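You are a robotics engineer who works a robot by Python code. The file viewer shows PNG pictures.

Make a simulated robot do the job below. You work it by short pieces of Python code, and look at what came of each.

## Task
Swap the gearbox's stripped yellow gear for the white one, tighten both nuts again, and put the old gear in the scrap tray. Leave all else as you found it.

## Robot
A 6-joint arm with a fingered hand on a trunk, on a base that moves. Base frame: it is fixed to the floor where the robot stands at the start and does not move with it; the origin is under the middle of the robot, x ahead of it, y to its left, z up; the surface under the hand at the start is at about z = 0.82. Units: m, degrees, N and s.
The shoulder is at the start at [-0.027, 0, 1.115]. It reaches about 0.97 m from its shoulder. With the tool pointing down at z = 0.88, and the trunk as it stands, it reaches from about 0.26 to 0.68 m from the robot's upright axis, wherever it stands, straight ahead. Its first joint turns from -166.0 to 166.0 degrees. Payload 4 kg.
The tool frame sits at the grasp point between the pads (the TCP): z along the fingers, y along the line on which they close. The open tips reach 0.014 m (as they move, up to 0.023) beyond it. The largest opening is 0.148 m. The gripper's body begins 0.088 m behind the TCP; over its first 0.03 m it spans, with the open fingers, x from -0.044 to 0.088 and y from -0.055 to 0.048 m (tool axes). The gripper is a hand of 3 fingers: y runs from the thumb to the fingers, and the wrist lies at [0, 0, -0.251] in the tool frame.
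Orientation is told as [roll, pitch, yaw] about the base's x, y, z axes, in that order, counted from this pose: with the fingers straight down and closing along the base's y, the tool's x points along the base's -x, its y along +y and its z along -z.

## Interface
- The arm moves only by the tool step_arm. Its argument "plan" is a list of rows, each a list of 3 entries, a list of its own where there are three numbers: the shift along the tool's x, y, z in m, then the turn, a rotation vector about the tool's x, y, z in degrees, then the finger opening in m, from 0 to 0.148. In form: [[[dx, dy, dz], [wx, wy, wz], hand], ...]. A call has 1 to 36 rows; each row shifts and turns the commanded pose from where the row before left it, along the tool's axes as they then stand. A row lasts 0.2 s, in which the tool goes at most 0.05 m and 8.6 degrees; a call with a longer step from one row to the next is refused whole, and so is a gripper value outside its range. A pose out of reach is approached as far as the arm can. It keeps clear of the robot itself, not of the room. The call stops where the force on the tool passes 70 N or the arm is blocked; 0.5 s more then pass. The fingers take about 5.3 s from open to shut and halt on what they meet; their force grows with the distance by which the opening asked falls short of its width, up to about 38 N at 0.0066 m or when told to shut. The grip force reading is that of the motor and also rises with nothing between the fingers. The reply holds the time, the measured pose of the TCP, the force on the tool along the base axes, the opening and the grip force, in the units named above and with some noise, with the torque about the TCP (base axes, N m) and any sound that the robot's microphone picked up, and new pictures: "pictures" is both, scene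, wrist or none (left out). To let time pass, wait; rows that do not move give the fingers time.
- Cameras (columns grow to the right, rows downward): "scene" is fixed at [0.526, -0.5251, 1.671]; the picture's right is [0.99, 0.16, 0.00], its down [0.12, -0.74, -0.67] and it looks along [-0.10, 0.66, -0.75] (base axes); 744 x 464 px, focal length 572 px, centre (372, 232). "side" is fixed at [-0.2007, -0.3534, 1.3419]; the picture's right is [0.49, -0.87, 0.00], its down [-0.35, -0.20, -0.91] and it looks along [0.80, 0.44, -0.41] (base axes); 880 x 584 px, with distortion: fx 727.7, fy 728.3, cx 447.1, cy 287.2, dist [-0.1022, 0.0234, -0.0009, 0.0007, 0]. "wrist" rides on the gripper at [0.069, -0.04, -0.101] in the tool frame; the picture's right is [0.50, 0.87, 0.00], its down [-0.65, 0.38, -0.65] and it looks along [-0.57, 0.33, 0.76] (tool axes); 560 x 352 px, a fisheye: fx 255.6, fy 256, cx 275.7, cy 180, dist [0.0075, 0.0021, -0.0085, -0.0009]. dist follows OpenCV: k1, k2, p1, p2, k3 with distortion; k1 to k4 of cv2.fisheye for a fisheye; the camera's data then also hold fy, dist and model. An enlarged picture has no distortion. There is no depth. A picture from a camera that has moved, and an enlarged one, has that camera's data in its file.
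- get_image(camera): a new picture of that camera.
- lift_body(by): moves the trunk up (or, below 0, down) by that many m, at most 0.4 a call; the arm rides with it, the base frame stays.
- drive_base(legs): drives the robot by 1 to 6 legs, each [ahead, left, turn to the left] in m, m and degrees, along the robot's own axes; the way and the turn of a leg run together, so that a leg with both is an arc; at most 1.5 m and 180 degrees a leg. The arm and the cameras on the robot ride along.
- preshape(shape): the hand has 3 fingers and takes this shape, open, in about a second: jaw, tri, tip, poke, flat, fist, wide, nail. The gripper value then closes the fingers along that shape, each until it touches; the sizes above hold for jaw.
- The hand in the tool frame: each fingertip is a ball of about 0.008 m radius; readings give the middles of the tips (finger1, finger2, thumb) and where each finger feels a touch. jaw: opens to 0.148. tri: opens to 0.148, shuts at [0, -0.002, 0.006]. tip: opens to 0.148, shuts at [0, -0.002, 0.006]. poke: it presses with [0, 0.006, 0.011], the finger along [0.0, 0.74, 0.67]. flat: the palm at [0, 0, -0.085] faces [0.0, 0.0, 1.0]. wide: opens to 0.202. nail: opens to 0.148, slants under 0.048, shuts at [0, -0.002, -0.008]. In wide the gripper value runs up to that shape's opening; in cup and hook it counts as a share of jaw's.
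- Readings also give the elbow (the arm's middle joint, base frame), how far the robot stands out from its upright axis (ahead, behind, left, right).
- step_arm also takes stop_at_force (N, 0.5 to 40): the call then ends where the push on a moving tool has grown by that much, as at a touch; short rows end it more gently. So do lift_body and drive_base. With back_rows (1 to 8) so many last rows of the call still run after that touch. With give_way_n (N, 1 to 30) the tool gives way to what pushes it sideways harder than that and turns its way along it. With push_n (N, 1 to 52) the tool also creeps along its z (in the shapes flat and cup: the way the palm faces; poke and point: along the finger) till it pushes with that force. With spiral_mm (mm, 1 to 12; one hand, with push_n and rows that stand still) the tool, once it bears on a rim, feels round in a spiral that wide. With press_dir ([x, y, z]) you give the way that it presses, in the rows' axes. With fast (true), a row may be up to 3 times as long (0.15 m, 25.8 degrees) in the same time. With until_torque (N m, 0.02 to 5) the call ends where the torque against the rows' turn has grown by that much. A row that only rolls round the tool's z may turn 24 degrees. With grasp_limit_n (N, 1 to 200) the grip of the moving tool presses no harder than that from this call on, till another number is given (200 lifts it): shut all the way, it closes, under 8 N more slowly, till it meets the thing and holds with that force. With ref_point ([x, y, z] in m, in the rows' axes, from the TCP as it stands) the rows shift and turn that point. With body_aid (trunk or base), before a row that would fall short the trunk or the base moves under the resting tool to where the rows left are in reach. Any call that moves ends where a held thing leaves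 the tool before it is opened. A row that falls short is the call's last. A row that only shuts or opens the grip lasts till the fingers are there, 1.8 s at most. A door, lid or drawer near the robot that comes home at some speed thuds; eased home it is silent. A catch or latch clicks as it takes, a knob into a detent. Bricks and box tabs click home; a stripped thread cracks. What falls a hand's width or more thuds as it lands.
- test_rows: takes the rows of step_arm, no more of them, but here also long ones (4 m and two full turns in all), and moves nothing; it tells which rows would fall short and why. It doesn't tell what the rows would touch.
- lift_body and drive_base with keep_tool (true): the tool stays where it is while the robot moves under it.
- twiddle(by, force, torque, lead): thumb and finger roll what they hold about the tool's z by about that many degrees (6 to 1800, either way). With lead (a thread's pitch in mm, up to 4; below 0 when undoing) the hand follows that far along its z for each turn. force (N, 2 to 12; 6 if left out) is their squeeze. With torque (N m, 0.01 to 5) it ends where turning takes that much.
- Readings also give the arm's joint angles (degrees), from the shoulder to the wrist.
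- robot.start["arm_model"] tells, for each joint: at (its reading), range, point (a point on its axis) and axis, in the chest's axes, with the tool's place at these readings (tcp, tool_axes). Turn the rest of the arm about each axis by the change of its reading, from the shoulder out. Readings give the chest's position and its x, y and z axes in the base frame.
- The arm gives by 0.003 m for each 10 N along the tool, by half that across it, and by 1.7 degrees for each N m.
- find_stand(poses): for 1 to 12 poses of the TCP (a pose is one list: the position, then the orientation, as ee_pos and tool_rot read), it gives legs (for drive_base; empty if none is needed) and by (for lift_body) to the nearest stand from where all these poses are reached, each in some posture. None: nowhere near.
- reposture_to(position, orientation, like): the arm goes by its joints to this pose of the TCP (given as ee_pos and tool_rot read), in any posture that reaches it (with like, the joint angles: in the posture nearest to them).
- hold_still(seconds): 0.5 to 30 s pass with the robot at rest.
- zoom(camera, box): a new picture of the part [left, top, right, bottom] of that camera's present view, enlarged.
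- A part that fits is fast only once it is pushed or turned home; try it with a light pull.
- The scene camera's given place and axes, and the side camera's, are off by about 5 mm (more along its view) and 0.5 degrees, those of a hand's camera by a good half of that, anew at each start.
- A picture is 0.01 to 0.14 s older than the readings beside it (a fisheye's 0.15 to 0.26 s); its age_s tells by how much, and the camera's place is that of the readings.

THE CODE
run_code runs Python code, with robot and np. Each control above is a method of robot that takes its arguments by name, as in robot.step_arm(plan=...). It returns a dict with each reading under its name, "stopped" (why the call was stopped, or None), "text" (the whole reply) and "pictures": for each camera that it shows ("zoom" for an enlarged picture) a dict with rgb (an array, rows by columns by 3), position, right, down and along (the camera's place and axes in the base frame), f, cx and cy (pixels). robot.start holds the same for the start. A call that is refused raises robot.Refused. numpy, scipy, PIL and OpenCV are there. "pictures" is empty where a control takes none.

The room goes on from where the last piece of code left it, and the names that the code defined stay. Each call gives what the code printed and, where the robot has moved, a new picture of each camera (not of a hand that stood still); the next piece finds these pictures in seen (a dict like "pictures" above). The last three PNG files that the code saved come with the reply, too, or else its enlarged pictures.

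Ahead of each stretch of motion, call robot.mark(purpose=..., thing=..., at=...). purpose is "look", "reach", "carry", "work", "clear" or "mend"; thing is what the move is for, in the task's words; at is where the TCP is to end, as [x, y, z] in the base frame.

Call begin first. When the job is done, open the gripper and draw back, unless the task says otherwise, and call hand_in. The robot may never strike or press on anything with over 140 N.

Request:
begin()

```text
The code runs in /workdir/runs/start0.
time_s: 0.0
ee_pos: [0.2926, -0.298, 1.1047]
tool_rot: [0.0, -0.1, 0.0]
wrist_force: [0.0, 0.4, -0.2]
moment: [-0.02, 0.0, 0.0]
opening: 0.148
grasp_force: 0.0
shape: jaw
fingertips: [[0.0718, 0.0409, 0.0068], [-0.0712, 0.0409, 0.0059], [0.0001, -0.0813, 0.0059]]
joint angles: [46.6, 5.5, 0.0, 105.2, 6.6, 63.8, -139.2]
elbow: [0.0754, -0.0561, 1.4723]
trunk travel left (down, up): [-0.265, 0.051]
robot x, y, heading: [-0.0009, -0.0004, 0.1]
stands out: [0.375, 0.284, 0.331, 0.389]
chest position: [-0.0566, -0.0002, 1.1189]
chest axes: [[0.9899, 0.0, -0.1417], [0.0, 1.0, 0.0], [0.1417, 0.0, 0.9899]]
at 0 s; pictures: scene, wrist, side
```

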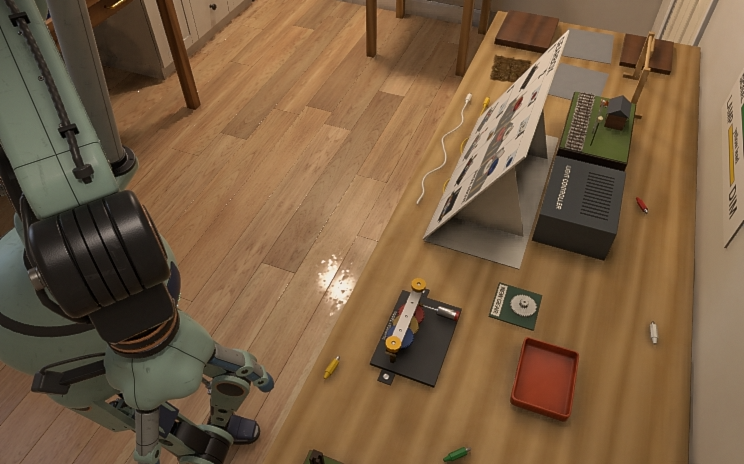

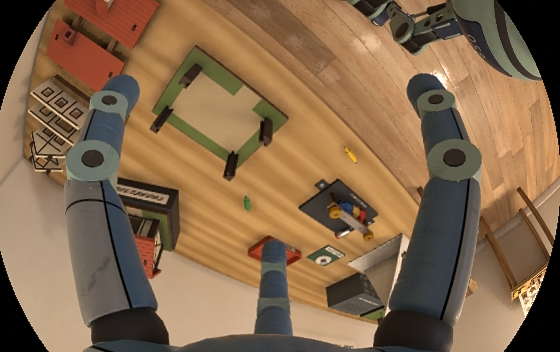

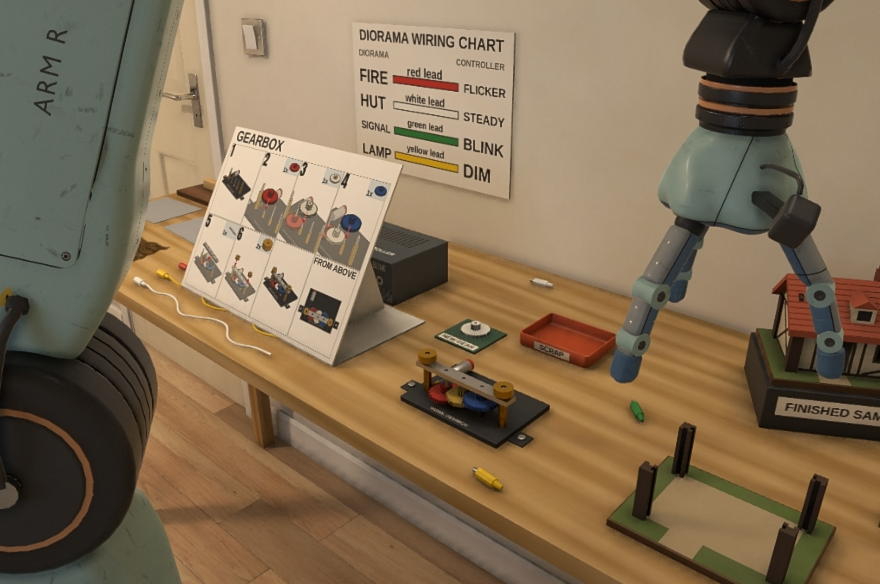

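```python
from PIL import Image
import json
print(robot.start.keys())
print(robot.start['arm_model'])
for k,v in robot.start['pictures'].items():
    print(k,{a:b for a,b in v.items() if a!='rgb'})
def Z(cam,box,name=None):
    r=robot.zoom(camera=cam,box=box)
    p=r['pictures']['zoom']
    if name: Image.fromarray(p['rgb']).save(name)
    return p
a=Z('side',[180,120,420,370],'a.png')
b=Z('side',[390,330,560,460],'b.png')
c=Z('scene',[360,270,480,390],'c.png')
print({k:v for k,v in c.items() if k!='rgb'},c['rgb'].shape)
```

```text
dict_keys(['stopped', 'text', 'time_s', 'ee_pos', 'tool_rot', 'wrist_force', 'moment', 'opening', 'grasp_force', 'shape', 'fingertips', 'joint angles', 'elbow', 'trunk travel left (down, up)', 'robot x, y, heading', 'stands out', 'chest position', 'chest axes', 'pictures', 'arm_model'])
{'at': [46.59, 5.5, 0.0, 105.18, 6.62, 63.83, -139.24], 'range': [[-164.0, 164.0], [-84.0, 118.0], [0.0, 0.0], [2.0, 147.0], [-164.0, 164.0], [-115.0, 115.0], [-172.0, 172.0]], 'point': [[0.03, 0.0, -0.1675], [0.03, 0.0, 0.0], [0.0374, -0.0078, 0.1118], [0.0807, -0.0536, 0.369], [0.161, -0.1385, 0.3656], [0.3121, -0.2982, 0.2826], [0.3221, -0.2982, 0.2133]], 'axis': [[0.0, 0.0, -1.0], [0.7265, 0.6872, 0.0], [0.0, 0.0, 0.0], [0.7265, 0.6872, 0.0], [0.6429, -0.6797, -0.3531], [0.7496, 0.6531, 0.1078], [0.1423, 0.0, -0.9898]], 'slides': [False, False, False, False, False, False, False], 'tcp': [0.3478, -0.2982, 0.0344], 'tool_axes': [[-0.9898, -0.0002, -0.1423], [-0.0002, 1.0, 0.0], [0.1423, 0.0, -0.9898]]}
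scene {'position': array([ 0.526 , -0.5251,  1.671 ]), 'right': array([0.9878, 0.1559, 0.    ]), 'down': array([ 0.1162, -0.7364, -0.6664]), 'along': array([-0.1039,  0.6583, -0.7456]), 'f': 571.6, 'cx': 372.0, 'cy': 232.0, 'age_s': 0.04}
wrist {'position': array([ 0.224 , -0.337 ,  1.2074]), 'right': array([-4.986e-01,  8.668e-01, -2.000e-04]), 'down': array([0.6559, 0.3773, 0.6538]), 'along': array([ 0.5668,  0.3258, -0.7567]), 'f': 255.6, 'cx': 275.7, 'cy': 180.0, 'fy': 256.0, 'dist': array([ 0.0075,  0.0021, -0.0085, -0.0009]), 'model': 'fisheye', 'age_s': 0.227}
side {'position': array([-0.2007, -0.3534,  1.3419]), 'right': array([ 0.4851, -0.8745,  0.    ]), 'down': array([-0.3548, -0.1968, -0.914 ]), 'along': array([ 0.7993,  0.4433, -0.4057]), 'f': 727.7, 'cx': 447.1, 'cy': 287.2, 'fy': 728.3, 'dist': array([-0.1022,  0.0234, -0.0009,  0.0007,  0.    ]), 'model': 'radial', 'age_s': 0.053}
{'position': array([ 0.526 , -0.5251,  1.671 ]), 'right': array([0.9878, 0.1559, 0.    ]), 'down': array([ 0.1162, -0.7364, -0.6664]), 'along': array([-0.1039,  0.6583, -0.7456]), 'f': 2210.1, 'cx': 186.4, 'cy': -146.9, 'age_s': 0.04} (464, 744, 3)
at 0 s; pictures: a.png, b.png, c.png
```

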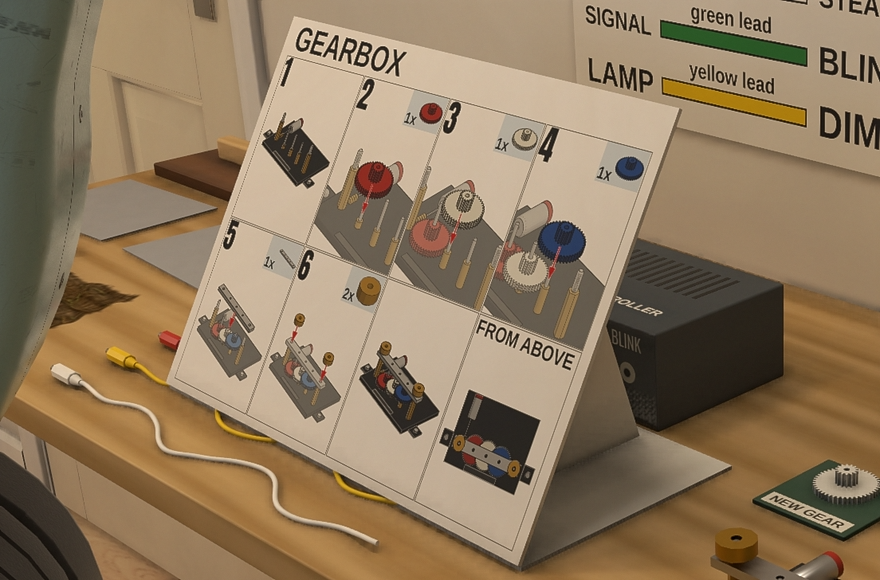

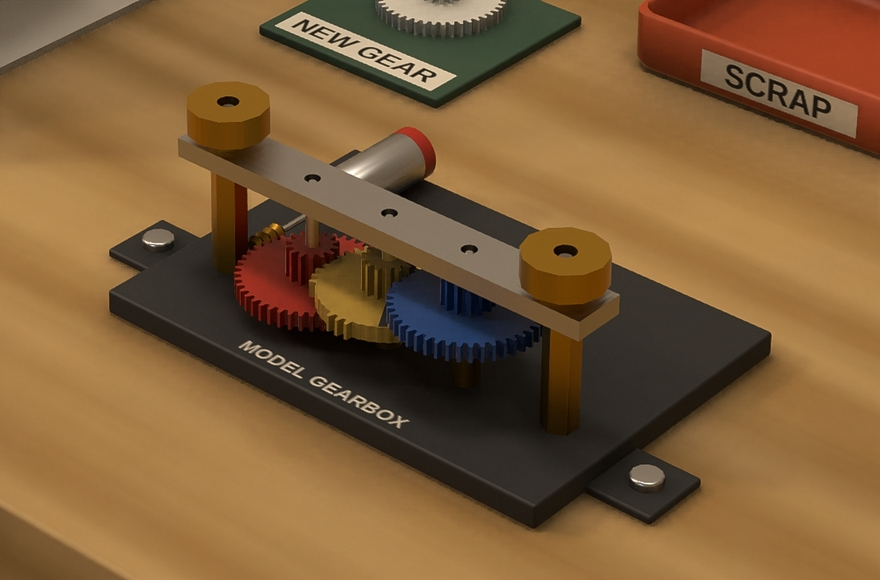

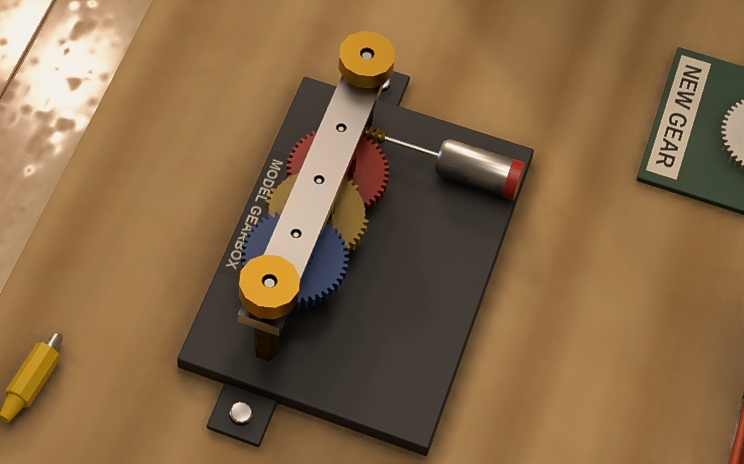

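```python
a=Z('side',[230,140,400,270],'a.png')
b=Z('side',[185,215,365,345],'b.png')
c=Z('side',[430,305,520,365],'c.png')
```

```text
at 0 s; pictures: a.png, b.png, c.png
```

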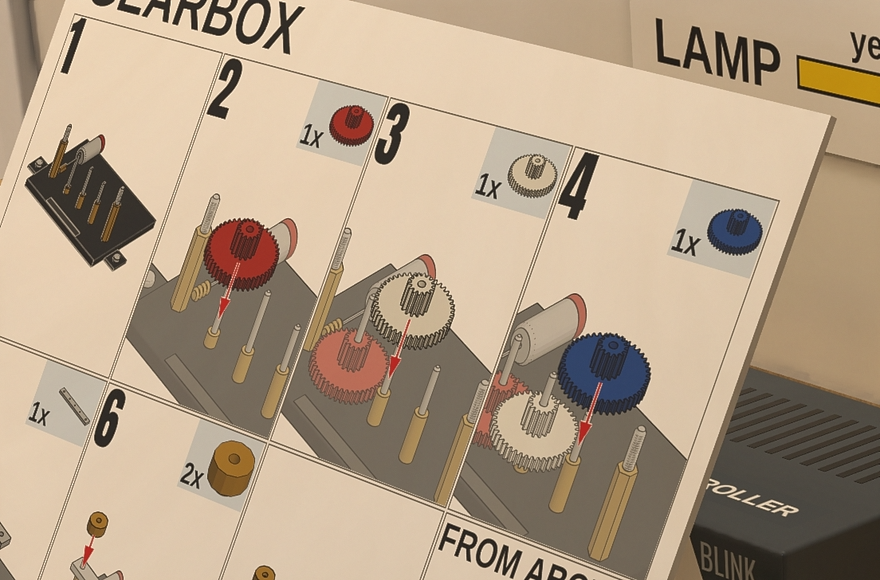

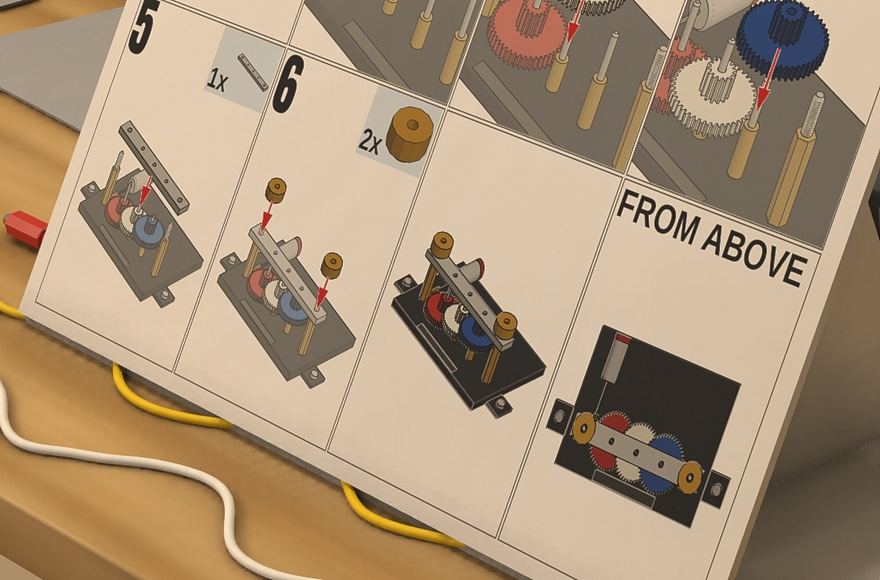

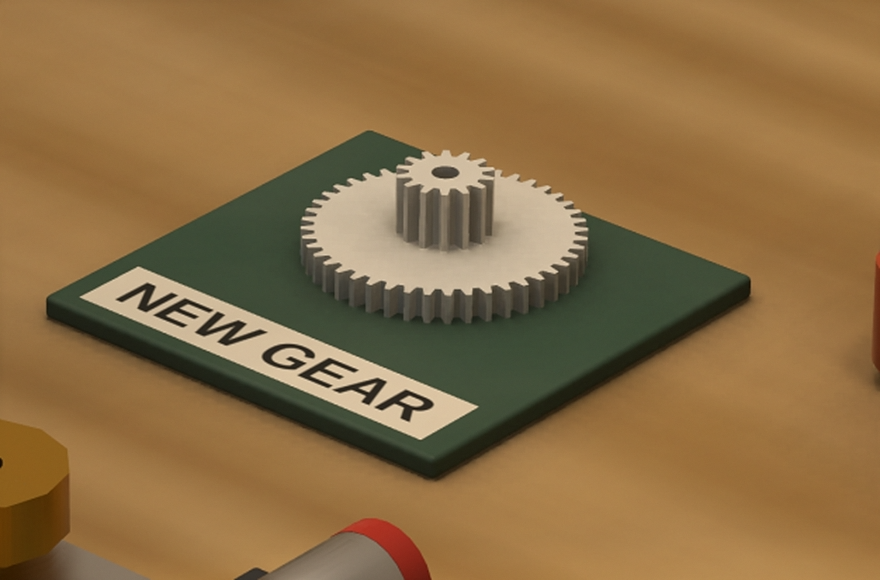

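```python
s1=Z('side',[400,340,547,437],'a.png')
c1=Z('scene',[355,272,479,349],'b.png')
c2=Z('scene',[345,315,469,392],'c.png')
for p in (s1,c1,c2): print({k:v for k,v in p.items() if k!='rgb'})
```

```text
{'position': array([-0.2007, -0.3534,  1.3419]), 'right': array([ 0.4851, -0.8745,  0.    ]), 'down': array([-0.3548, -0.1968, -0.914 ]), 'along': array([ 0.7993,  0.4433, -0.4057]), 'f': 4314.2, 'cx': 282.6, 'cy': -313.3, 'age_s': 0.053}
{'position': array([ 0.526 , -0.5251,  1.671 ]), 'right': array([0.9878, 0.1559, 0.    ]), 'down': array([ 0.1162, -0.7364, -0.6664]), 'along': array([-0.1039,  0.6583, -0.7456]), 'f': 3429.4, 'cx': 102.0, 'cy': -239.0, 'age_s': 0.04}
{'position': array([ 0.526 , -0.5251,  1.671 ]), 'right': array([0.9878, 0.1559, 0.    ]), 'down': array([ 0.1162, -0.7364, -0.6664]), 'along': array([-0.1039,  0.6583, -0.7456]), 'f': 3429.4, 'cx': 162.0, 'cy': -497.0, 'age_s': 0.04}
at 0 s; pictures: a.png, b.png, c.png
```

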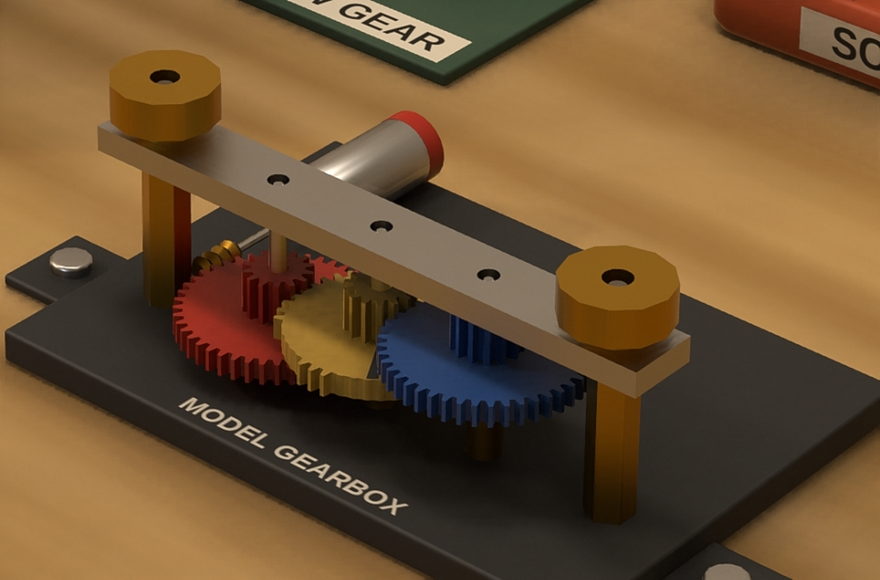

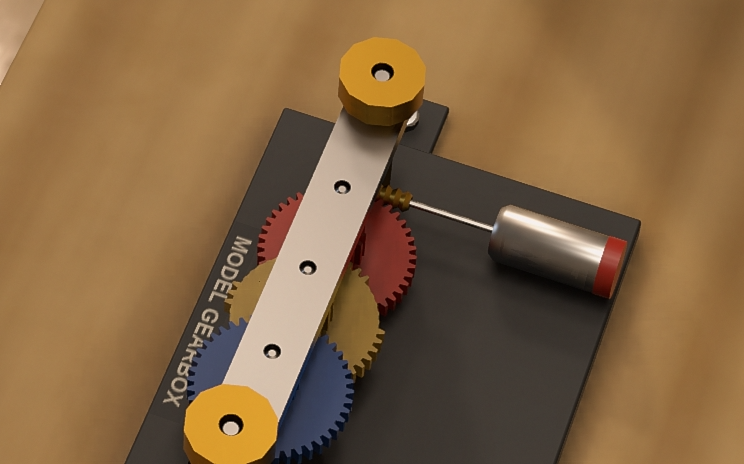

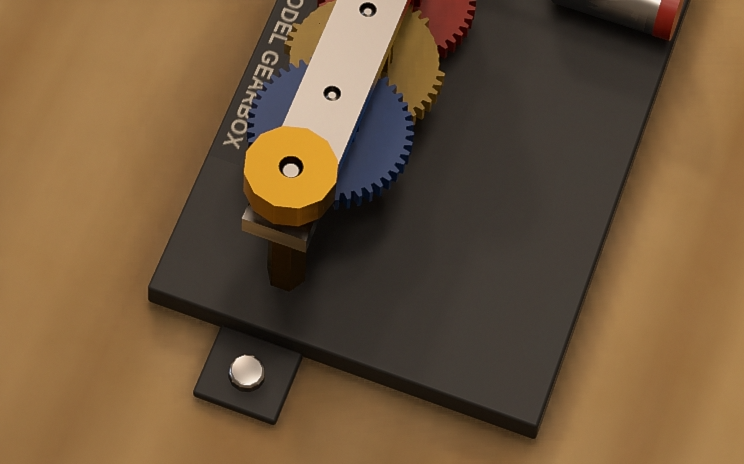

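```python
import cv2
from scipy.spatial.transform import Rotation as Rot
np.set_printoptions(precision=4,suppress=True)
def ray(p,uv):
    u,v=uv
    if 'model' in p and p.get('dist') is not None:
        K=np.array([[p['f'],0,p['cx']],[0,p.get('fy',p['f']),p['cy']],[0,0,1.]])
        pt=np.array([[[u,v]]],float)
        if p['model']=='fisheye': x,y=cv2.fisheye.undistortPoints(pt,K,np.array(p['dist'],float))[0,0]
        else: x,y=cv2.undistortPoints(pt,K,np.array(p['dist'],float))[0,0]
    else:
        x=(u-p['cx'])/p['f'];y=(v-p['cy'])/p.get('fy',p['f'])
    d=np.array(p['along'])+x*np.array(p['right'])+y*np.array(p['down'])
    return np.array(p['position'],float),d/np.linalg.norm(d)
def tri(*obs):
    A=np.zeros((3,3));b=np.zeros(3);R=[]
    for p,uv in obs:
        o,d=ray(p,uv);M=np.eye(3)-np.outer(d,d);A+=M;b+=M@o;R.append((o,M))
    X=np.linalg.solve(A,b)
    return X,[round(1000*float(np.linalg.norm(M@(X-o))),2) for o,M in R]
def onz(p,uv,z):
    o,d=ray(p,uv);return o+d*(z-o[2])/d[2]
def proj(p,X):
    v=np.array(X,float)-np.array(p['position']);z=v@np.array(p['along'])
    return np.array([p['cx']+p['f']*(v@np.array(p['right']))/z,p['cy']+p.get('fy',p['f'])*(v@np.array(p['down']))/z])
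pts={'nutA':((164.5,76.5),c1,(382.5,72.5)),'h1':((278,179.5),c1,(342,187)),'h2':((381,226),c1,(308,267)),'h3':((488,274.5),c1,(272,351)),'nutB':((617.5,276.5),c1,(231,424.5))}
for k,(a_,cc,b_) in pts.items():
    print(k,tri((s1,a_),(cc,b_)))
s2=Z('side',[420,300,567,397],'a.png')
c3=Z('scene',[465,265,589,342],'b.png')
s3=Z('side',[440,360,587,457],'c.png')
for p in (s2,c3,s3): print({k:v for k,v in p.items() if k in('f','cx','cy')})
```

```text
nutA (array([0.5135, 0.0709, 0.8785]), [1.66, 1.66])
h1 (array([0.5061, 0.0384, 0.8656]), [1.51, 1.51])
h2 (array([0.4997, 0.01  , 0.8657]), [1.41, 1.41])
h3 (array([ 0.4932, -0.0186,  0.8659]), [1.44, 1.44])
nutB (array([ 0.4858, -0.0511,  0.8792]), [1.38, 1.38])
{'f': 4333.4, 'cx': 161.9, 'cy': -76.5}
{'f': 3429.4, 'cx': -558.0, 'cy': -197.0}
{'f': 4287.4, 'cx': 45.1, 'cy': -429.2}
at 0 s; pictures: a.png, b.png, c.png
```

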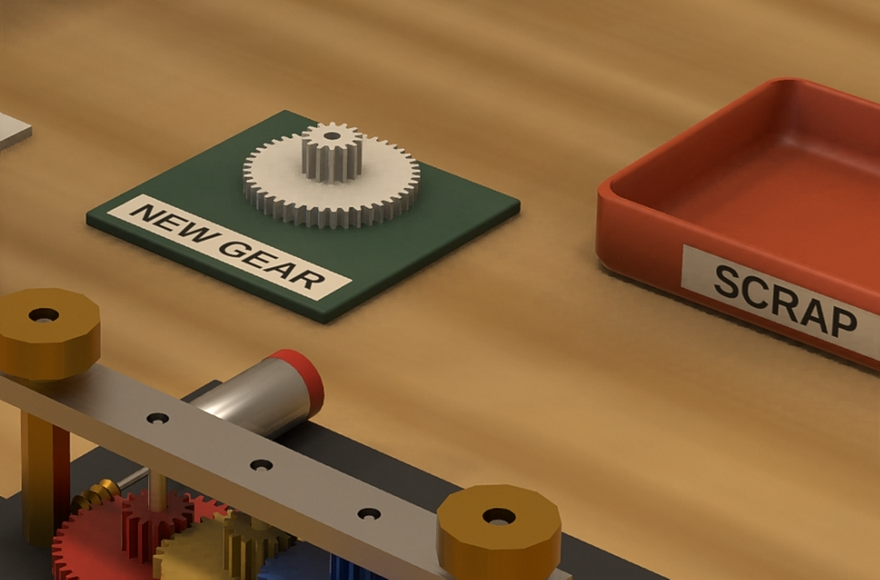

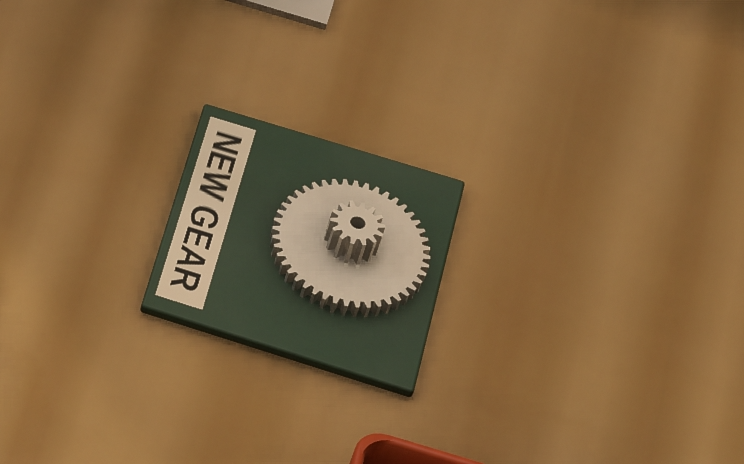

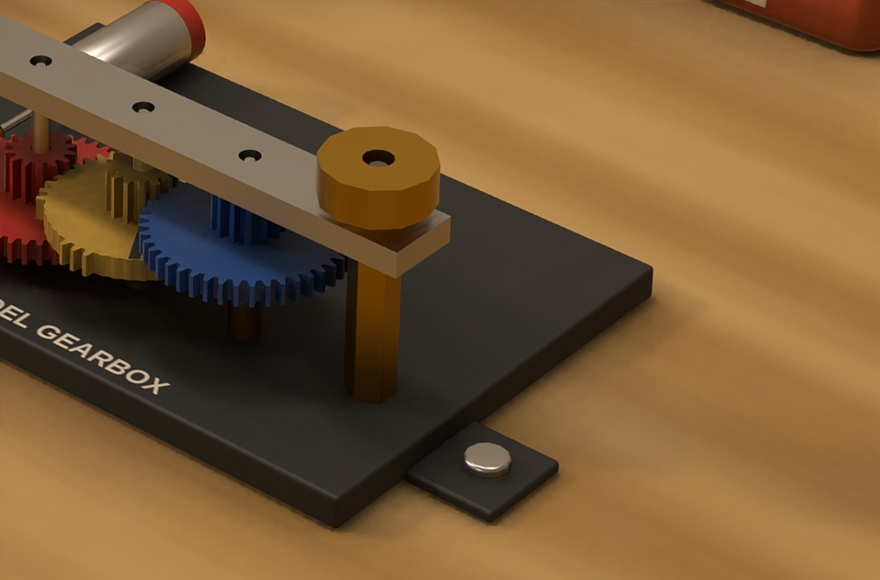

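```python
S0=robot.start['pictures']['side'];C0=robot.start['pictures']['scene'];W0=robot.start['pictures']['wrist']
print('white top',tri((s2,(332,135.5)),(c3,(357.5,222.5))))
for a_,b_ in [((86,213),(205,104)),((285,110),(464,182)),((521,201),(412,391)),((325,315),(141,307))]:
    print('mat',tri((s2,a_),(c3,b_)))
for a_,b_ in [((337,498),(149,288)),((653,266),(537,425)),((487,456),(246,371))]:
    print('plate',tri((s3,a_),(c2,b_)))
print('plate',tri((s1,(6,334)),(c1,(285,108))),tri((s1,(338,142)),(c1,(641,221))))
print('stand',tri((S0,(333,365)),(C0,(424,238))),tri((S0,(403,165)),(C0,(530,155))),tri((S0,(424,321)),(C0,(520,267))),tri((S0,(236,127)),(C0,(569,30))))
print('yplug',tri((S0,(487,478)),(C0,(332,367))),'gplug',tri((S0,(637,411)),(C0,(457,455))))
for uv in [(526,338),(579,352),(571,420),(511,402)]: print('tray',onz(C0,uv,0.84))
s4=Z('side',[570,290,717,387],'a.png')
s5=Z('side',[580,100,880,400],'b.png')
c4=Z('scene',[190,335,314,412],'c.png')
```

```text
white top (array([0.7024, 0.0952, 0.833 ]), [1.96, 1.96])
mat (array([0.6599, 0.1447, 0.8172]), [2.0, 2.0])
mat (array([0.738 , 0.1272, 0.8171]), [2.09, 2.09])
mat (array([0.7201, 0.0489, 0.8176]), [1.82, 1.82])
mat (array([0.6419, 0.0662, 0.8171]), [1.88, 1.88])
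plate (array([ 0.4493, -0.0612,  0.8222]), [1.45, 1.45])
plate (array([ 0.5585, -0.0855,  0.8225]), [1.42, 1.42])
plate (array([ 0.4792, -0.0809,  0.8205]), [1.46, 1.46])
plate (array([0.4846, 0.0958, 0.8208]), [1.39, 1.39]) (array([0.5941, 0.0709, 0.8215]), [1.5, 1.5])
stand (array([0.5114, 0.2286, 0.8179]), [0.19, 0.19]) (array([0.6646, 0.1987, 1.0788]), [0.52, 0.52]) (array([0.6989, 0.1871, 0.8159]), [1.19, 1.19]) (array([0.7533, 0.6101, 1.0781]), [2.44, 2.44])
yplug (array([ 0.3888, -0.0781,  0.8206]), [0.96, 0.96]) gplug (array([ 0.6009, -0.1895,  0.8204]), [2.0, 2.0])
tray [0.7017 0.0139 0.84  ]
tray [0.7871 0.0006 0.84  ]
tray [ 0.7656 -0.12    0.84  ]
tray [ 0.6764 -0.1049  0.84  ]
at 0 s; pictures: a.png, b.png, c.png
```

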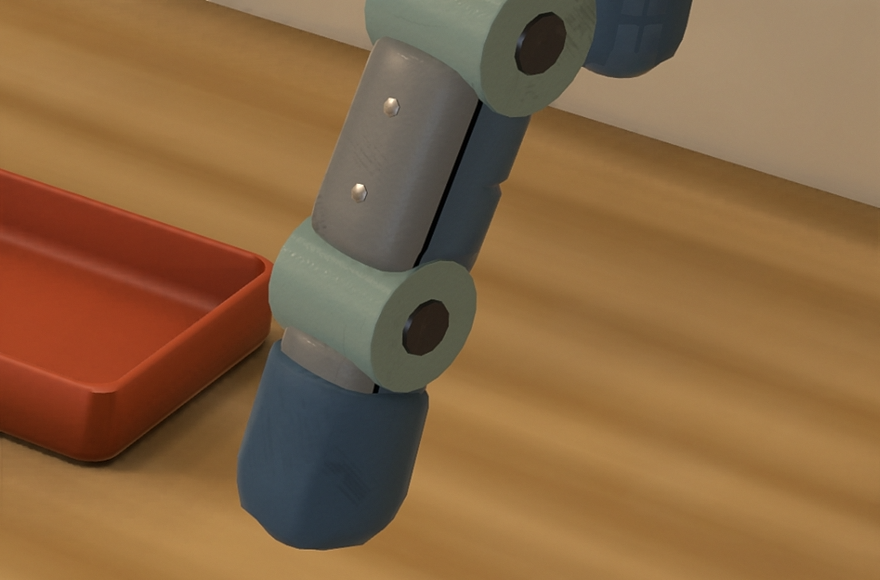

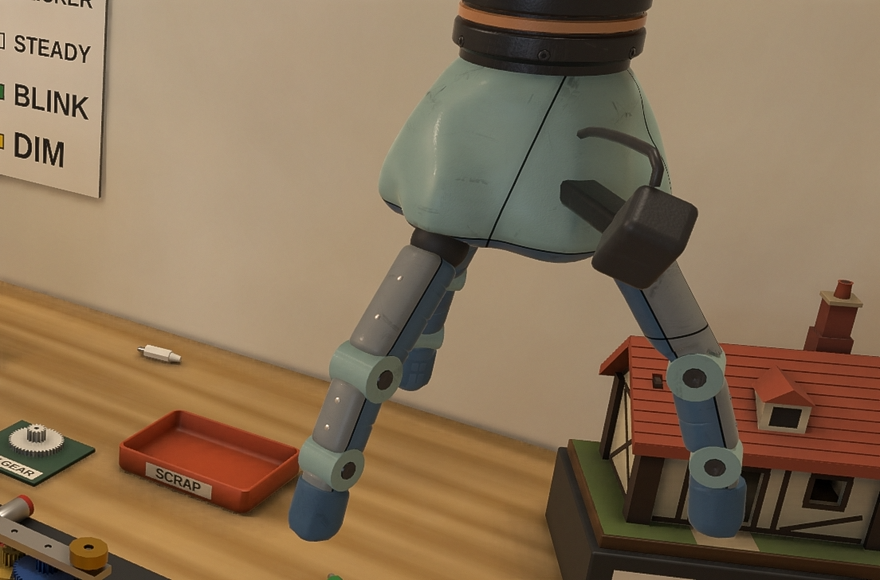

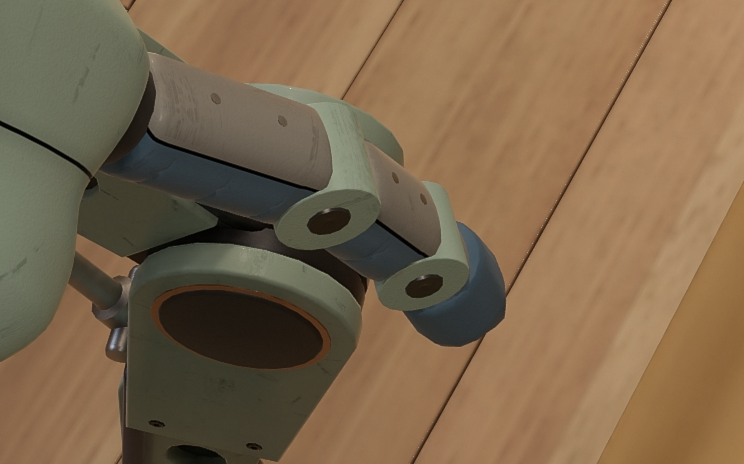

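```python
R0=np.array([[-1,0,0],[0,1,0],[0,0,-1.]])
def Rof(rpy): return Rot.from_euler('xyz',rpy,degrees=True).as_matrix()@R0
st=robot.start
Rt=Rof(st['tool_rot']);P=np.array(st['ee_pos'])
tips=[P+Rt@np.array(t) for t in st['fingertips']]
for t in tips: print(t,proj(s4,t),proj(s5,t),proj(c4,t))
poses=[[0.702,0.095,0.83,0,0,-95],[0.702,0.095,0.92,0,0,-95],[0.72,-0.05,0.84,0,0,-95],[0.72,-0.05,0.92,0,0,-95],[0.486,-0.051,0.87,0,0,-95],[0.513,0.071,0.93,0,0,-95],[0.46,-0.15,0.83,0,0,-95]]
print(robot.find_stand(poses=poses))
print(robot.find_stand(poses=poses[:2]))
print(robot.find_stand(poses=poses[4:]))
w1=Z('wrist',[290,170,390,250],'a.png')
print({k:v for k,v in w1.items() if k!='rgb'})
Image.fromarray(C0['rgb']).resize((1488,928),Image.LANCZOS).save('b.png')
for uv in [(265,460),(380,240),(497,13)]: print('edge',onz(C0,uv,0.815))
print('foot',onz(C0,(258,430),0.02))
```

```text
[ 0.2208 -0.2571  1.0978] [347.6669 470.6761] [323.4957 516.3818] [-309.2846  187.99  ]
[ 0.3638 -0.2571  1.0989] [639.706    6.6425] [416.6356 368.3878] [436.735  296.0983]
[ 0.2925 -0.3793  1.0988] [1590.5158  447.4244] [719.8767 508.9661] [-211.7959  930.7645]
{'stopped': None, 'text': 'legs: [[0.225, 0.0, 0.0]]\nby: 0.0', 'legs': [[0.225, 0.0, 0.0]], 'by': 0.0, 'pictures': {}}
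{'stopped': None, 'text': 'legs: [[0.15, 0.075, 0.0]]\nby: 0.0', 'legs': [[0.15, 0.075, 0.0]], 'by': 0.0, 'pictures': {}}
{'stopped': None, 'text': 'legs: []\nby: 0.0', 'legs': [], 'by': 0.0, 'pictures': {}}
{'position': array([ 0.224 , -0.337 ,  1.2074]), 'right': array([-0.4986,  0.8668, -0.0002]), 'down': array([0.6559, 0.3773, 0.6538]), 'along': array([ 0.5668,  0.3258, -0.7567]), 'f': 1285.7, 'cx': -72.4, 'cy': 113.4, 'age_s': 0.227}
edge [ 0.3208 -0.2413  0.815 ]
edge [0.4257 0.2121 0.815 ]
edge [0.644  1.1764 0.815 ]
foot [0.0853 0.1041 0.02  ]
at 0 s; pictures: scene, wrist, side, a.png, b.png
```

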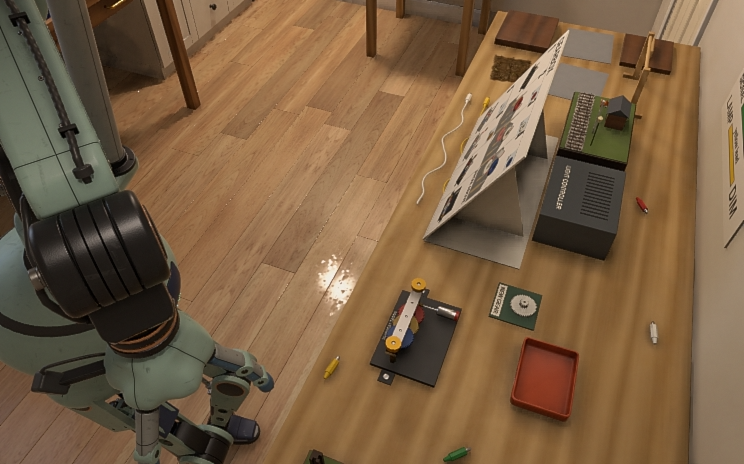

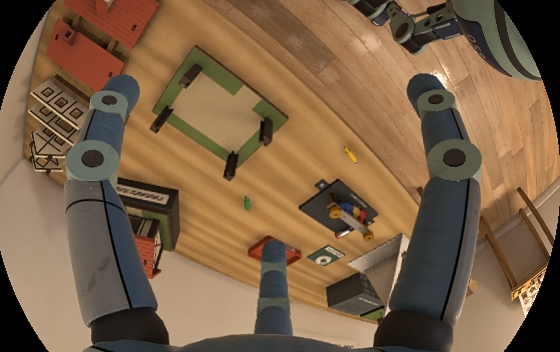

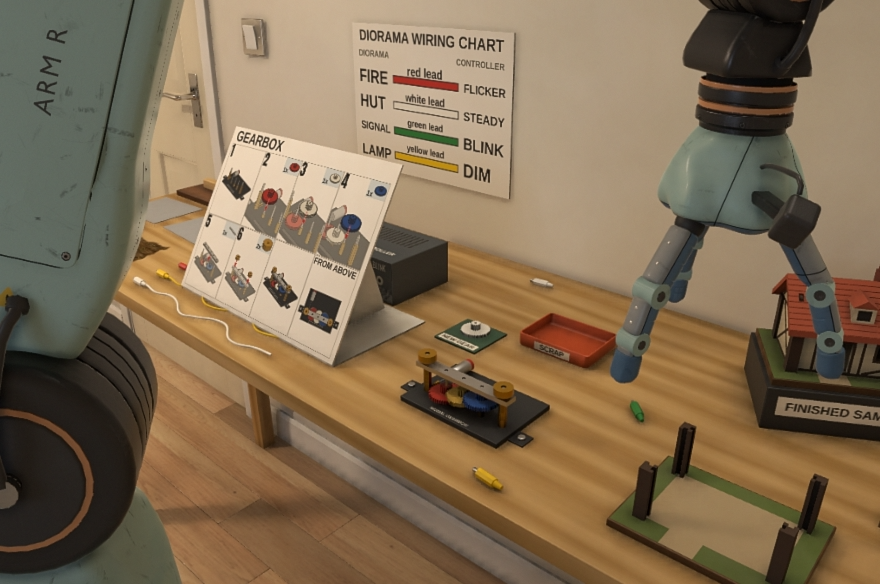

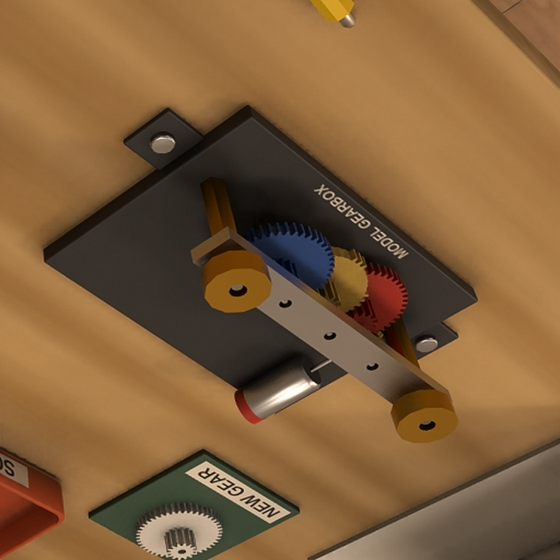

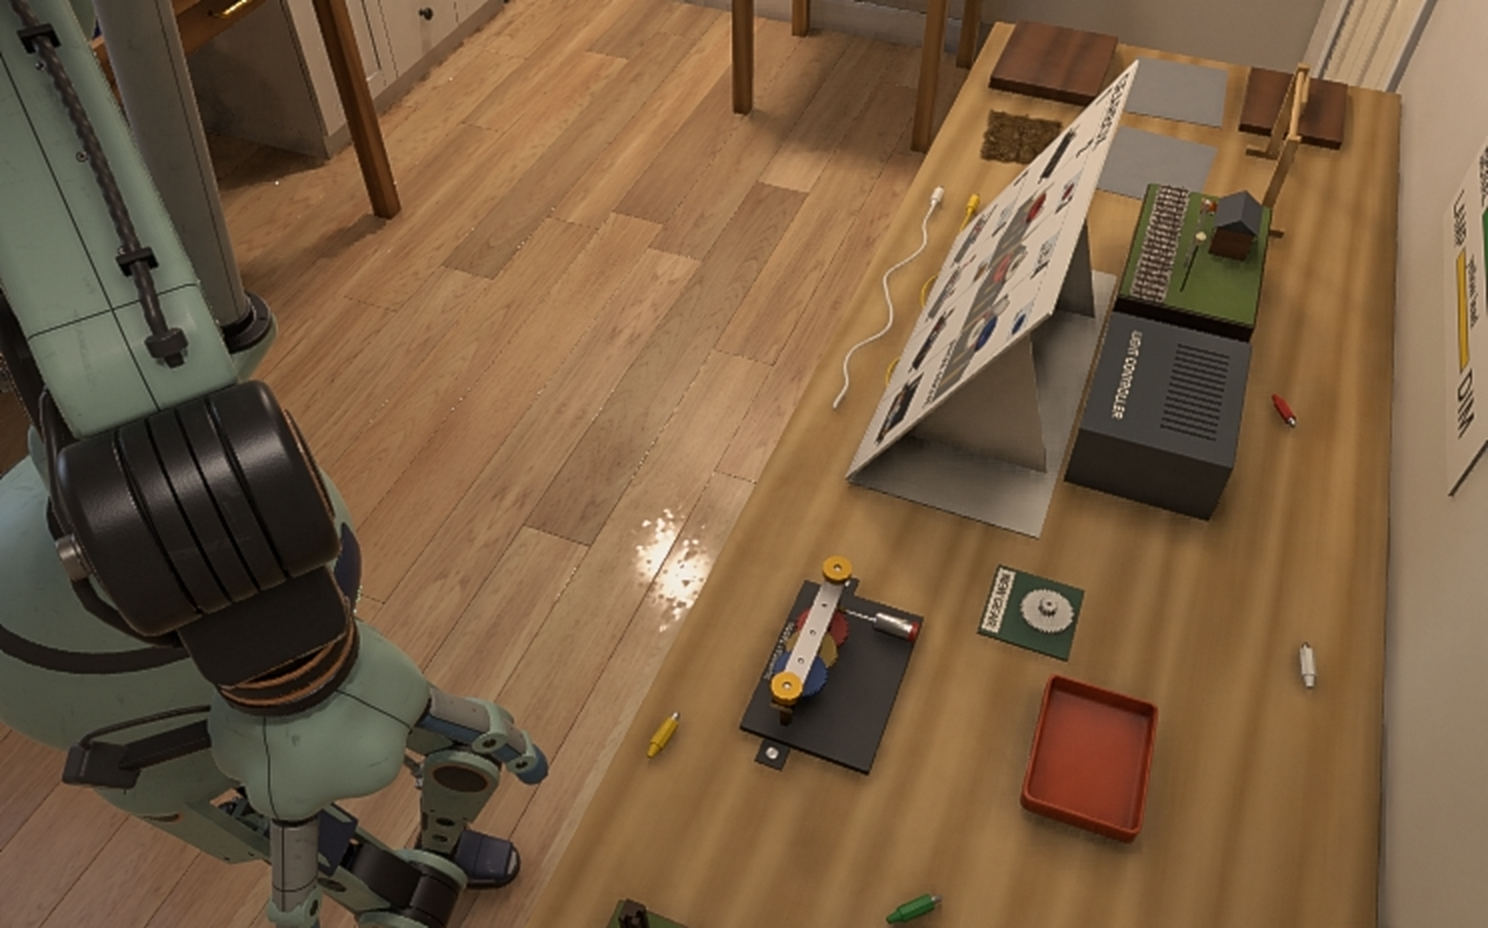

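```python
from scipy.optimize import least_squares
AM=robot.start['arm_model']
def fk(q,chest_p,chest_ax):
    T=np.eye(4)
    for i in range(7):
        ax=np.array(AM['axis'][i],float)
        if np.linalg.norm(ax)<0.5: continue
        ax/=np.linalg.norm(ax)
        Ri=Rot.from_rotvec(ax*np.radians(q[i]-AM['at'][i])).as_matrix();pt=np.array(AM['point'][i])
        Ti=np.eye(4);Ti[:3,:3]=Ri;Ti[:3,3]=pt-Ri@pt
        T=T@Ti
    p=T[:3,:3]@np.array(AM['tcp'])+T[:3,3];R=T[:3,:3]@np.array(AM['tool_axes']).T
    C=np.array(chest_ax).T
    return C@p+np.array(chest_p),C@R
print(fk(st['joint angles'],st['chest position'],st['chest axes']))
def ik(p,yaw,cp,ca,q0=[0,30,0,90,0,60,0]):
    Rg=Rof([0,0,yaw])
    def f(x):
        q=[x[0],x[1],0,x[2],x[3],x[4],x[5]]
        pp,R=fk(q,cp,ca)
        return np.r_[pp-p,0.3*Rot.from_matrix(Rg.T@R).as_rotvec()]
    r=least_squares(f,[q0[i] for i in (0,1,3,4,5,6)])
    return r.x.round(1),round(float(np.linalg.norm(r.fun)),4)
for dx in (0.08,0.12,0.15):
    print(dx)
    for ps in poses:
        print(ps[:3],ik(np.array(ps[:3]),ps[5],np.array(st['chest position'])+[dx,0,0],st['chest axes']))
for k,uv in {'nutA':(427,425),'h1':(372.5,366.5),'h2':(330,335.5),'h3':(285,303),'nutB':(238,290)}.items():
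    a_,cc,b_=pts[k]
    print(k,tri((s1,a_),(cc,b_),(w1,uv)))
```

```text
(array([ 0.2924, -0.2985,  1.1036]), array([[-1.    ,  0.0006,  0.0005],
       [ 0.0006,  1.    , -0.0004],
       [-0.0005, -0.0003, -1.    ]]))
0.08
[0.702, 0.095, 0.83] (array([-8.4, 55.2, 61.9, -1.4, 54.8, 14.1]), 0.0)
[0.702, 0.095, 0.92] (array([-8.5, 47.7, 61.3, -1.3, 63. , 14.1]), 0.0)
[0.72, -0.05, 0.84] (array([ 4.3, 56.6, 57. ,  0.7, 58.3,  0.4]), 0.0)
[0.72, -0.05, 0.92] (array([ 4.4, 50.2, 56.2,  0.7, 65.5,  0.4]), 0.0)
[0.486, -0.051, 0.87] (array([  6.8,  25.3, 118.2,   2. ,  28.5,  -3.5]), 0.0)
[0.513, 0.071, 0.93] (array([ -9.1,  21.2, 111.2,  -2. ,  39.6,  15.5]), 0.0)
[0.46, -0.15, 0.83] (array([ 20.2,  30.9, 118.4,   7.1,  23.2, -21.5]), 0.0)
0.12
[0.702, 0.095, 0.83] (array([-8.9, 49.2, 75.2, -1.7, 47.7, 15. ]), 0.0)
[0.702, 0.095, 0.92] (array([-9.1, 41. , 74.7, -1.5, 56.3, 14.9]), 0.0)
[0.72, -0.05, 0.84] (array([ 4.6, 49.9, 71.4,  0.8, 50.6, -0.1]), 0.0)
[0.72, -0.05, 0.92] (array([ 4.7, 42.9, 70.7,  0.8, 58.2, -0. ]), 0.0)
[0.486, -0.051, 0.87] (array([  7.5,  21.8, 125.9,   2.6,  24.3,  -4.7]), 0.0)
[0.513, 0.071, 0.93] (array([ -9.9,  16.9, 119.1,  -2.4,  36. ,  16.8]), 0.0)
[0.46, -0.15, 0.83] (array([ 22.2,  28.3, 125.6,   9.5,  18.9, -26. ]), 0.0)
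0.15
[0.702, 0.095, 0.83] (array([-9.4, 45.3, 83.6, -1.9, 43. , 15.7]), 0.0)
[0.702, 0.095, 0.92] (array([-9.6, 36.8, 83.2, -1.7, 52. , 15.5]), 0.0)
[0.72, -0.05, 0.84] (array([ 4.8, 45.8, 80.4,  1. , 45.8, -0.4]), 0.0)
[0.72, -0.05, 0.92] (array([ 4.9, 38.4, 79.8,  0.9, 53.7, -0.4]), 0.0)
[0.486, -0.051, 0.87] (array([  8.1,  19.4, 131.4,   3.2,  21.2,  -5.9]), 0.0)
[0.513, 0.071, 0.93] (array([-10.7,  13.8, 124.8,  -2.7,  33.5,  17.9]), 0.0)
[0.46, -0.15, 0.83] (array([ 23.9,  26.5, 130.7,  12.3,  15.7, -30.5]), 0.0)
nutA (array([0.5131, 0.071 , 0.8803]), [0.97, 2.91, 2.55])
h1 (array([0.5058, 0.0386, 0.8673]), [0.89, 2.64, 2.33])
h2 (array([0.4996, 0.0102, 0.8671]), [0.84, 2.36, 1.99])
h3 (array([ 0.4932, -0.0184,  0.867 ]), [0.96, 2.21, 1.7])
nutB (array([ 0.4859, -0.051 ,  0.8802]), [0.96, 2.05, 1.51])
at 0 s; pictures: none, as the robot has not moved
```

```python
LOG=[]
last=robot.start
def show(r,full=False):
    global last
    last=r;LOG.append({k:v for k,v in r.items() if k!='pictures'})
    if full: print(r['text']);return r
    skip=('joint angles','elbow','trunk travel','robot x','stands out','chest ','shape')
    print(' | '.join(l for l in r['text'].split('\n') if not l.startswith(skip)))
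    return r
def cur(): return np.array(last['ee_pos'],float),Rof(last['tool_rot'])
def blend(P,rad):
    P=[np.array(p,float) for p in P];out=[P[0]]
    for i in range(1,len(P)-1):
        a,b,c=P[i-1],P[i],P[i+1]
        la,lc=np.linalg.norm(b-a),np.linalg.norm(c-b)
        ra=min(rad,la*(0.5 if i>1 else 0.9));rc=min(rad,lc*(0.5 if i<len(P)-2 else 0.9))
        s=b+(a-b)/la*ra;e=b+(c-b)/lc*rc
        for t in np.linspace(0,1,15): out.append((1-t)**2*s+2*t*(1-t)*b+t*t*e)
    out.append(P[-1]);return np.array(out)
def mkrows(way,yaw,hand,v=0.03,rad=0.03,n=None,rot=(0,1),start=None,hspan=None,rp=(0,0)):
    p0,Ra=start if start is not None else cur()
    path=blend([p0]+list(way),rad)
    s=np.r_[0,np.cumsum(np.linalg.norm(np.diff(path,axis=0),axis=1))];L=max(s[-1],1e-9)
    Rb=Ra if yaw is None else Rof([rp[0],rp[1],yaw])
    rv=Rot.from_matrix(Ra.T@Rb).as_rotvec();ang=np.degrees(np.linalg.norm(rv))
    N=max(n or 0,int(np.ceil(1.5*L/v)),int(np.ceil(1.5*ang/(rot[1]-rot[0])/8.3)),2)
    rows=[];pp,Rp=p0,Ra;h0=last['opening']
    for k in range(1,N+1):
        t=k/N;u=3*t*t-2*t**3
        p=np.array([np.interp(u*L,s,path[:,j]) for j in range(3)])
        w=np.clip((u-rot[0])/(rot[1]-rot[0]),0,1)
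        R=Ra@Rot.from_rotvec(rv*w).as_matrix()
        h=hand if (hspan is None or u>=hspan[0]) else hspan[1]
        rows.append([(Rp.T@(p-pp)).tolist(),np.degrees(Rot.from_matrix(Rp.T@R).as_rotvec()).tolist(),float(h)])
        pp,Rp=p,R
    return rows
def go(way,yaw,hand,v=0.03,rad=0.03,n=None,rot=(0,1),hspan=None,start=None,rp=(0,0),**kw):
    return show(robot.step_arm(plan=mkrows(way,yaw,hand,v,rad,n,rot,start,hspan,rp),**kw))
robot.mark(purpose='reach',thing='near nut',at=[0.486,-0.051,0.915])
r=show(robot.drive_base(legs=[[0.10,0,0]]),True)
r=show(robot.preshape(shape='tip'))
rows=mkrows([[0.486,-0.051,0.99],[0.486,-0.051,0.92]],-92,0.045,rad=0.06,n=20)
print(len(rows),robot.test_rows(plan=rows)['text'])
```

```text
time_s: 1.5
ee_pos: [0.3936, -0.2976, 1.1047]
tool_rot: [0.0, -0.1, 0.1]
wrist_force: [-0.4, 0.3, -0.8]
moment: [0.02, -0.01, 0.01]
opening: 0.148
grasp_force: 0.0
shape: jaw
fingertips: [[0.0718, 0.0409, 0.0068], [-0.0712, 0.0409, 0.0059], [0.0001, -0.0813, 0.0059]]
joint angles: [46.6, 5.5, 0.0, 105.2, 6.6, 63.8, -139.2]
elbow: [0.1737, -0.055, 1.4721]
trunk travel left (down, up): [-0.265, 0.051]
robot x, y, heading: [0.1015, -0.0011, 0.1]
stands out: [0.376, 0.284, 0.331, 0.389]
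chest position: [0.045, 0.0005, 1.1191]
chest axes: [[0.9898, 0.0024, -0.1423], [-0.0024, 1.0, 0.0], [0.1423, 0.0003, 0.9898]]
time_s: 2.4 | ee_pos: [0.3935, -0.2976, 1.1048] | tool_rot: [0.0, -0.1, 0.1] | wrist_force: [0.8, 0.0, -0.7] | moment: [0.05, 0.0, 0.02] | opening: 0.148 | grasp_force: 0.1 | fingertips: [[0.0718, 0.0409, 0.0068], [-0.0712, 0.0409, 0.0059], [0.0001, -0.0813, 0.0059]]
20 every row is in reach
fingertips at the last pose, as now bent (base frame): [[0.528, 0.019, 0.913], [0.524, -0.123, 0.913], [0.403, -0.048, 0.913]]
at 2 s; pictures: scene, wrist, side
```

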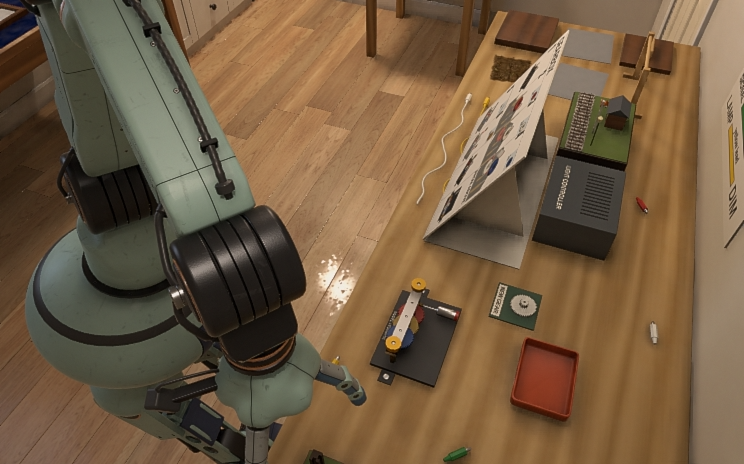

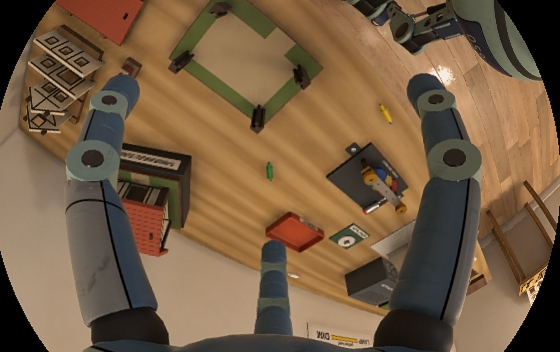

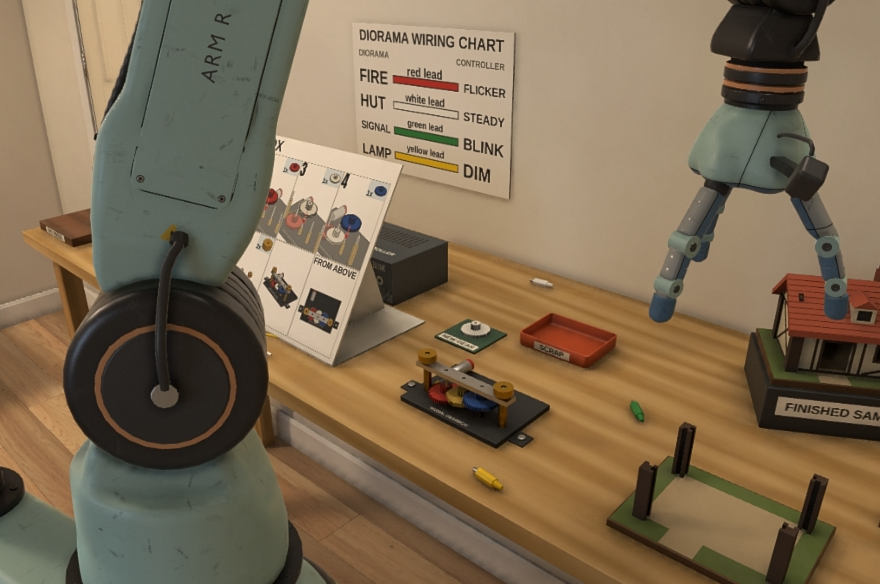

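```python
w2=Z('wrist',[315,140,425,250],'a.png'); w2['tool']=cur()
w1['tool']=(np.array(st['ee_pos']),Rof(st['tool_rot']))
r=show(robot.step_arm(plan=rows),True)
w3=Z('wrist',[200,110,360,270],'b.png'); w3['tool']=cur()
s6=Z('side',[430,320,577,417],'c.png')
```

```text
time_s: 6.9
ee_pos: [0.4856, -0.0508, 0.9178]
tool_rot: [-0.2, -0.1, -92.1]
wrist_force: [0.8, 0.0, -0.3]
moment: [-0.02, 0.02, 0.0]
opening: 0.0432
grasp_force: 0.1
shape: tip
fingertips: [[0.0265, 0.015, 0.0052], [-0.0255, 0.015, 0.0058], [-0.0004, -0.0309, 0.0066]]
joint angles: [7.3, 17.2, 0.0, 121.4, 1.9, 33.6, -6.6]
elbow: [0.2672, -0.0178, 1.4369]
joints allow a turn about the tool's z of: [180.0, -160.0]
trunk travel left (down, up): [-0.265, 0.051]
robot x, y, heading: [0.102, -0.0011, 0.1]
stands out: [0.438, 0.284, 0.331, 0.26]
chest position: [0.0448, 0.0005, 1.119]
chest axes: [[0.9899, 0.0024, -0.1418], [-0.0024, 1.0, 0.0], [0.1418, 0.0003, 0.9899]]
at 7 s; pictures: scene, wrist, side, a.png, b.png, c.png
```

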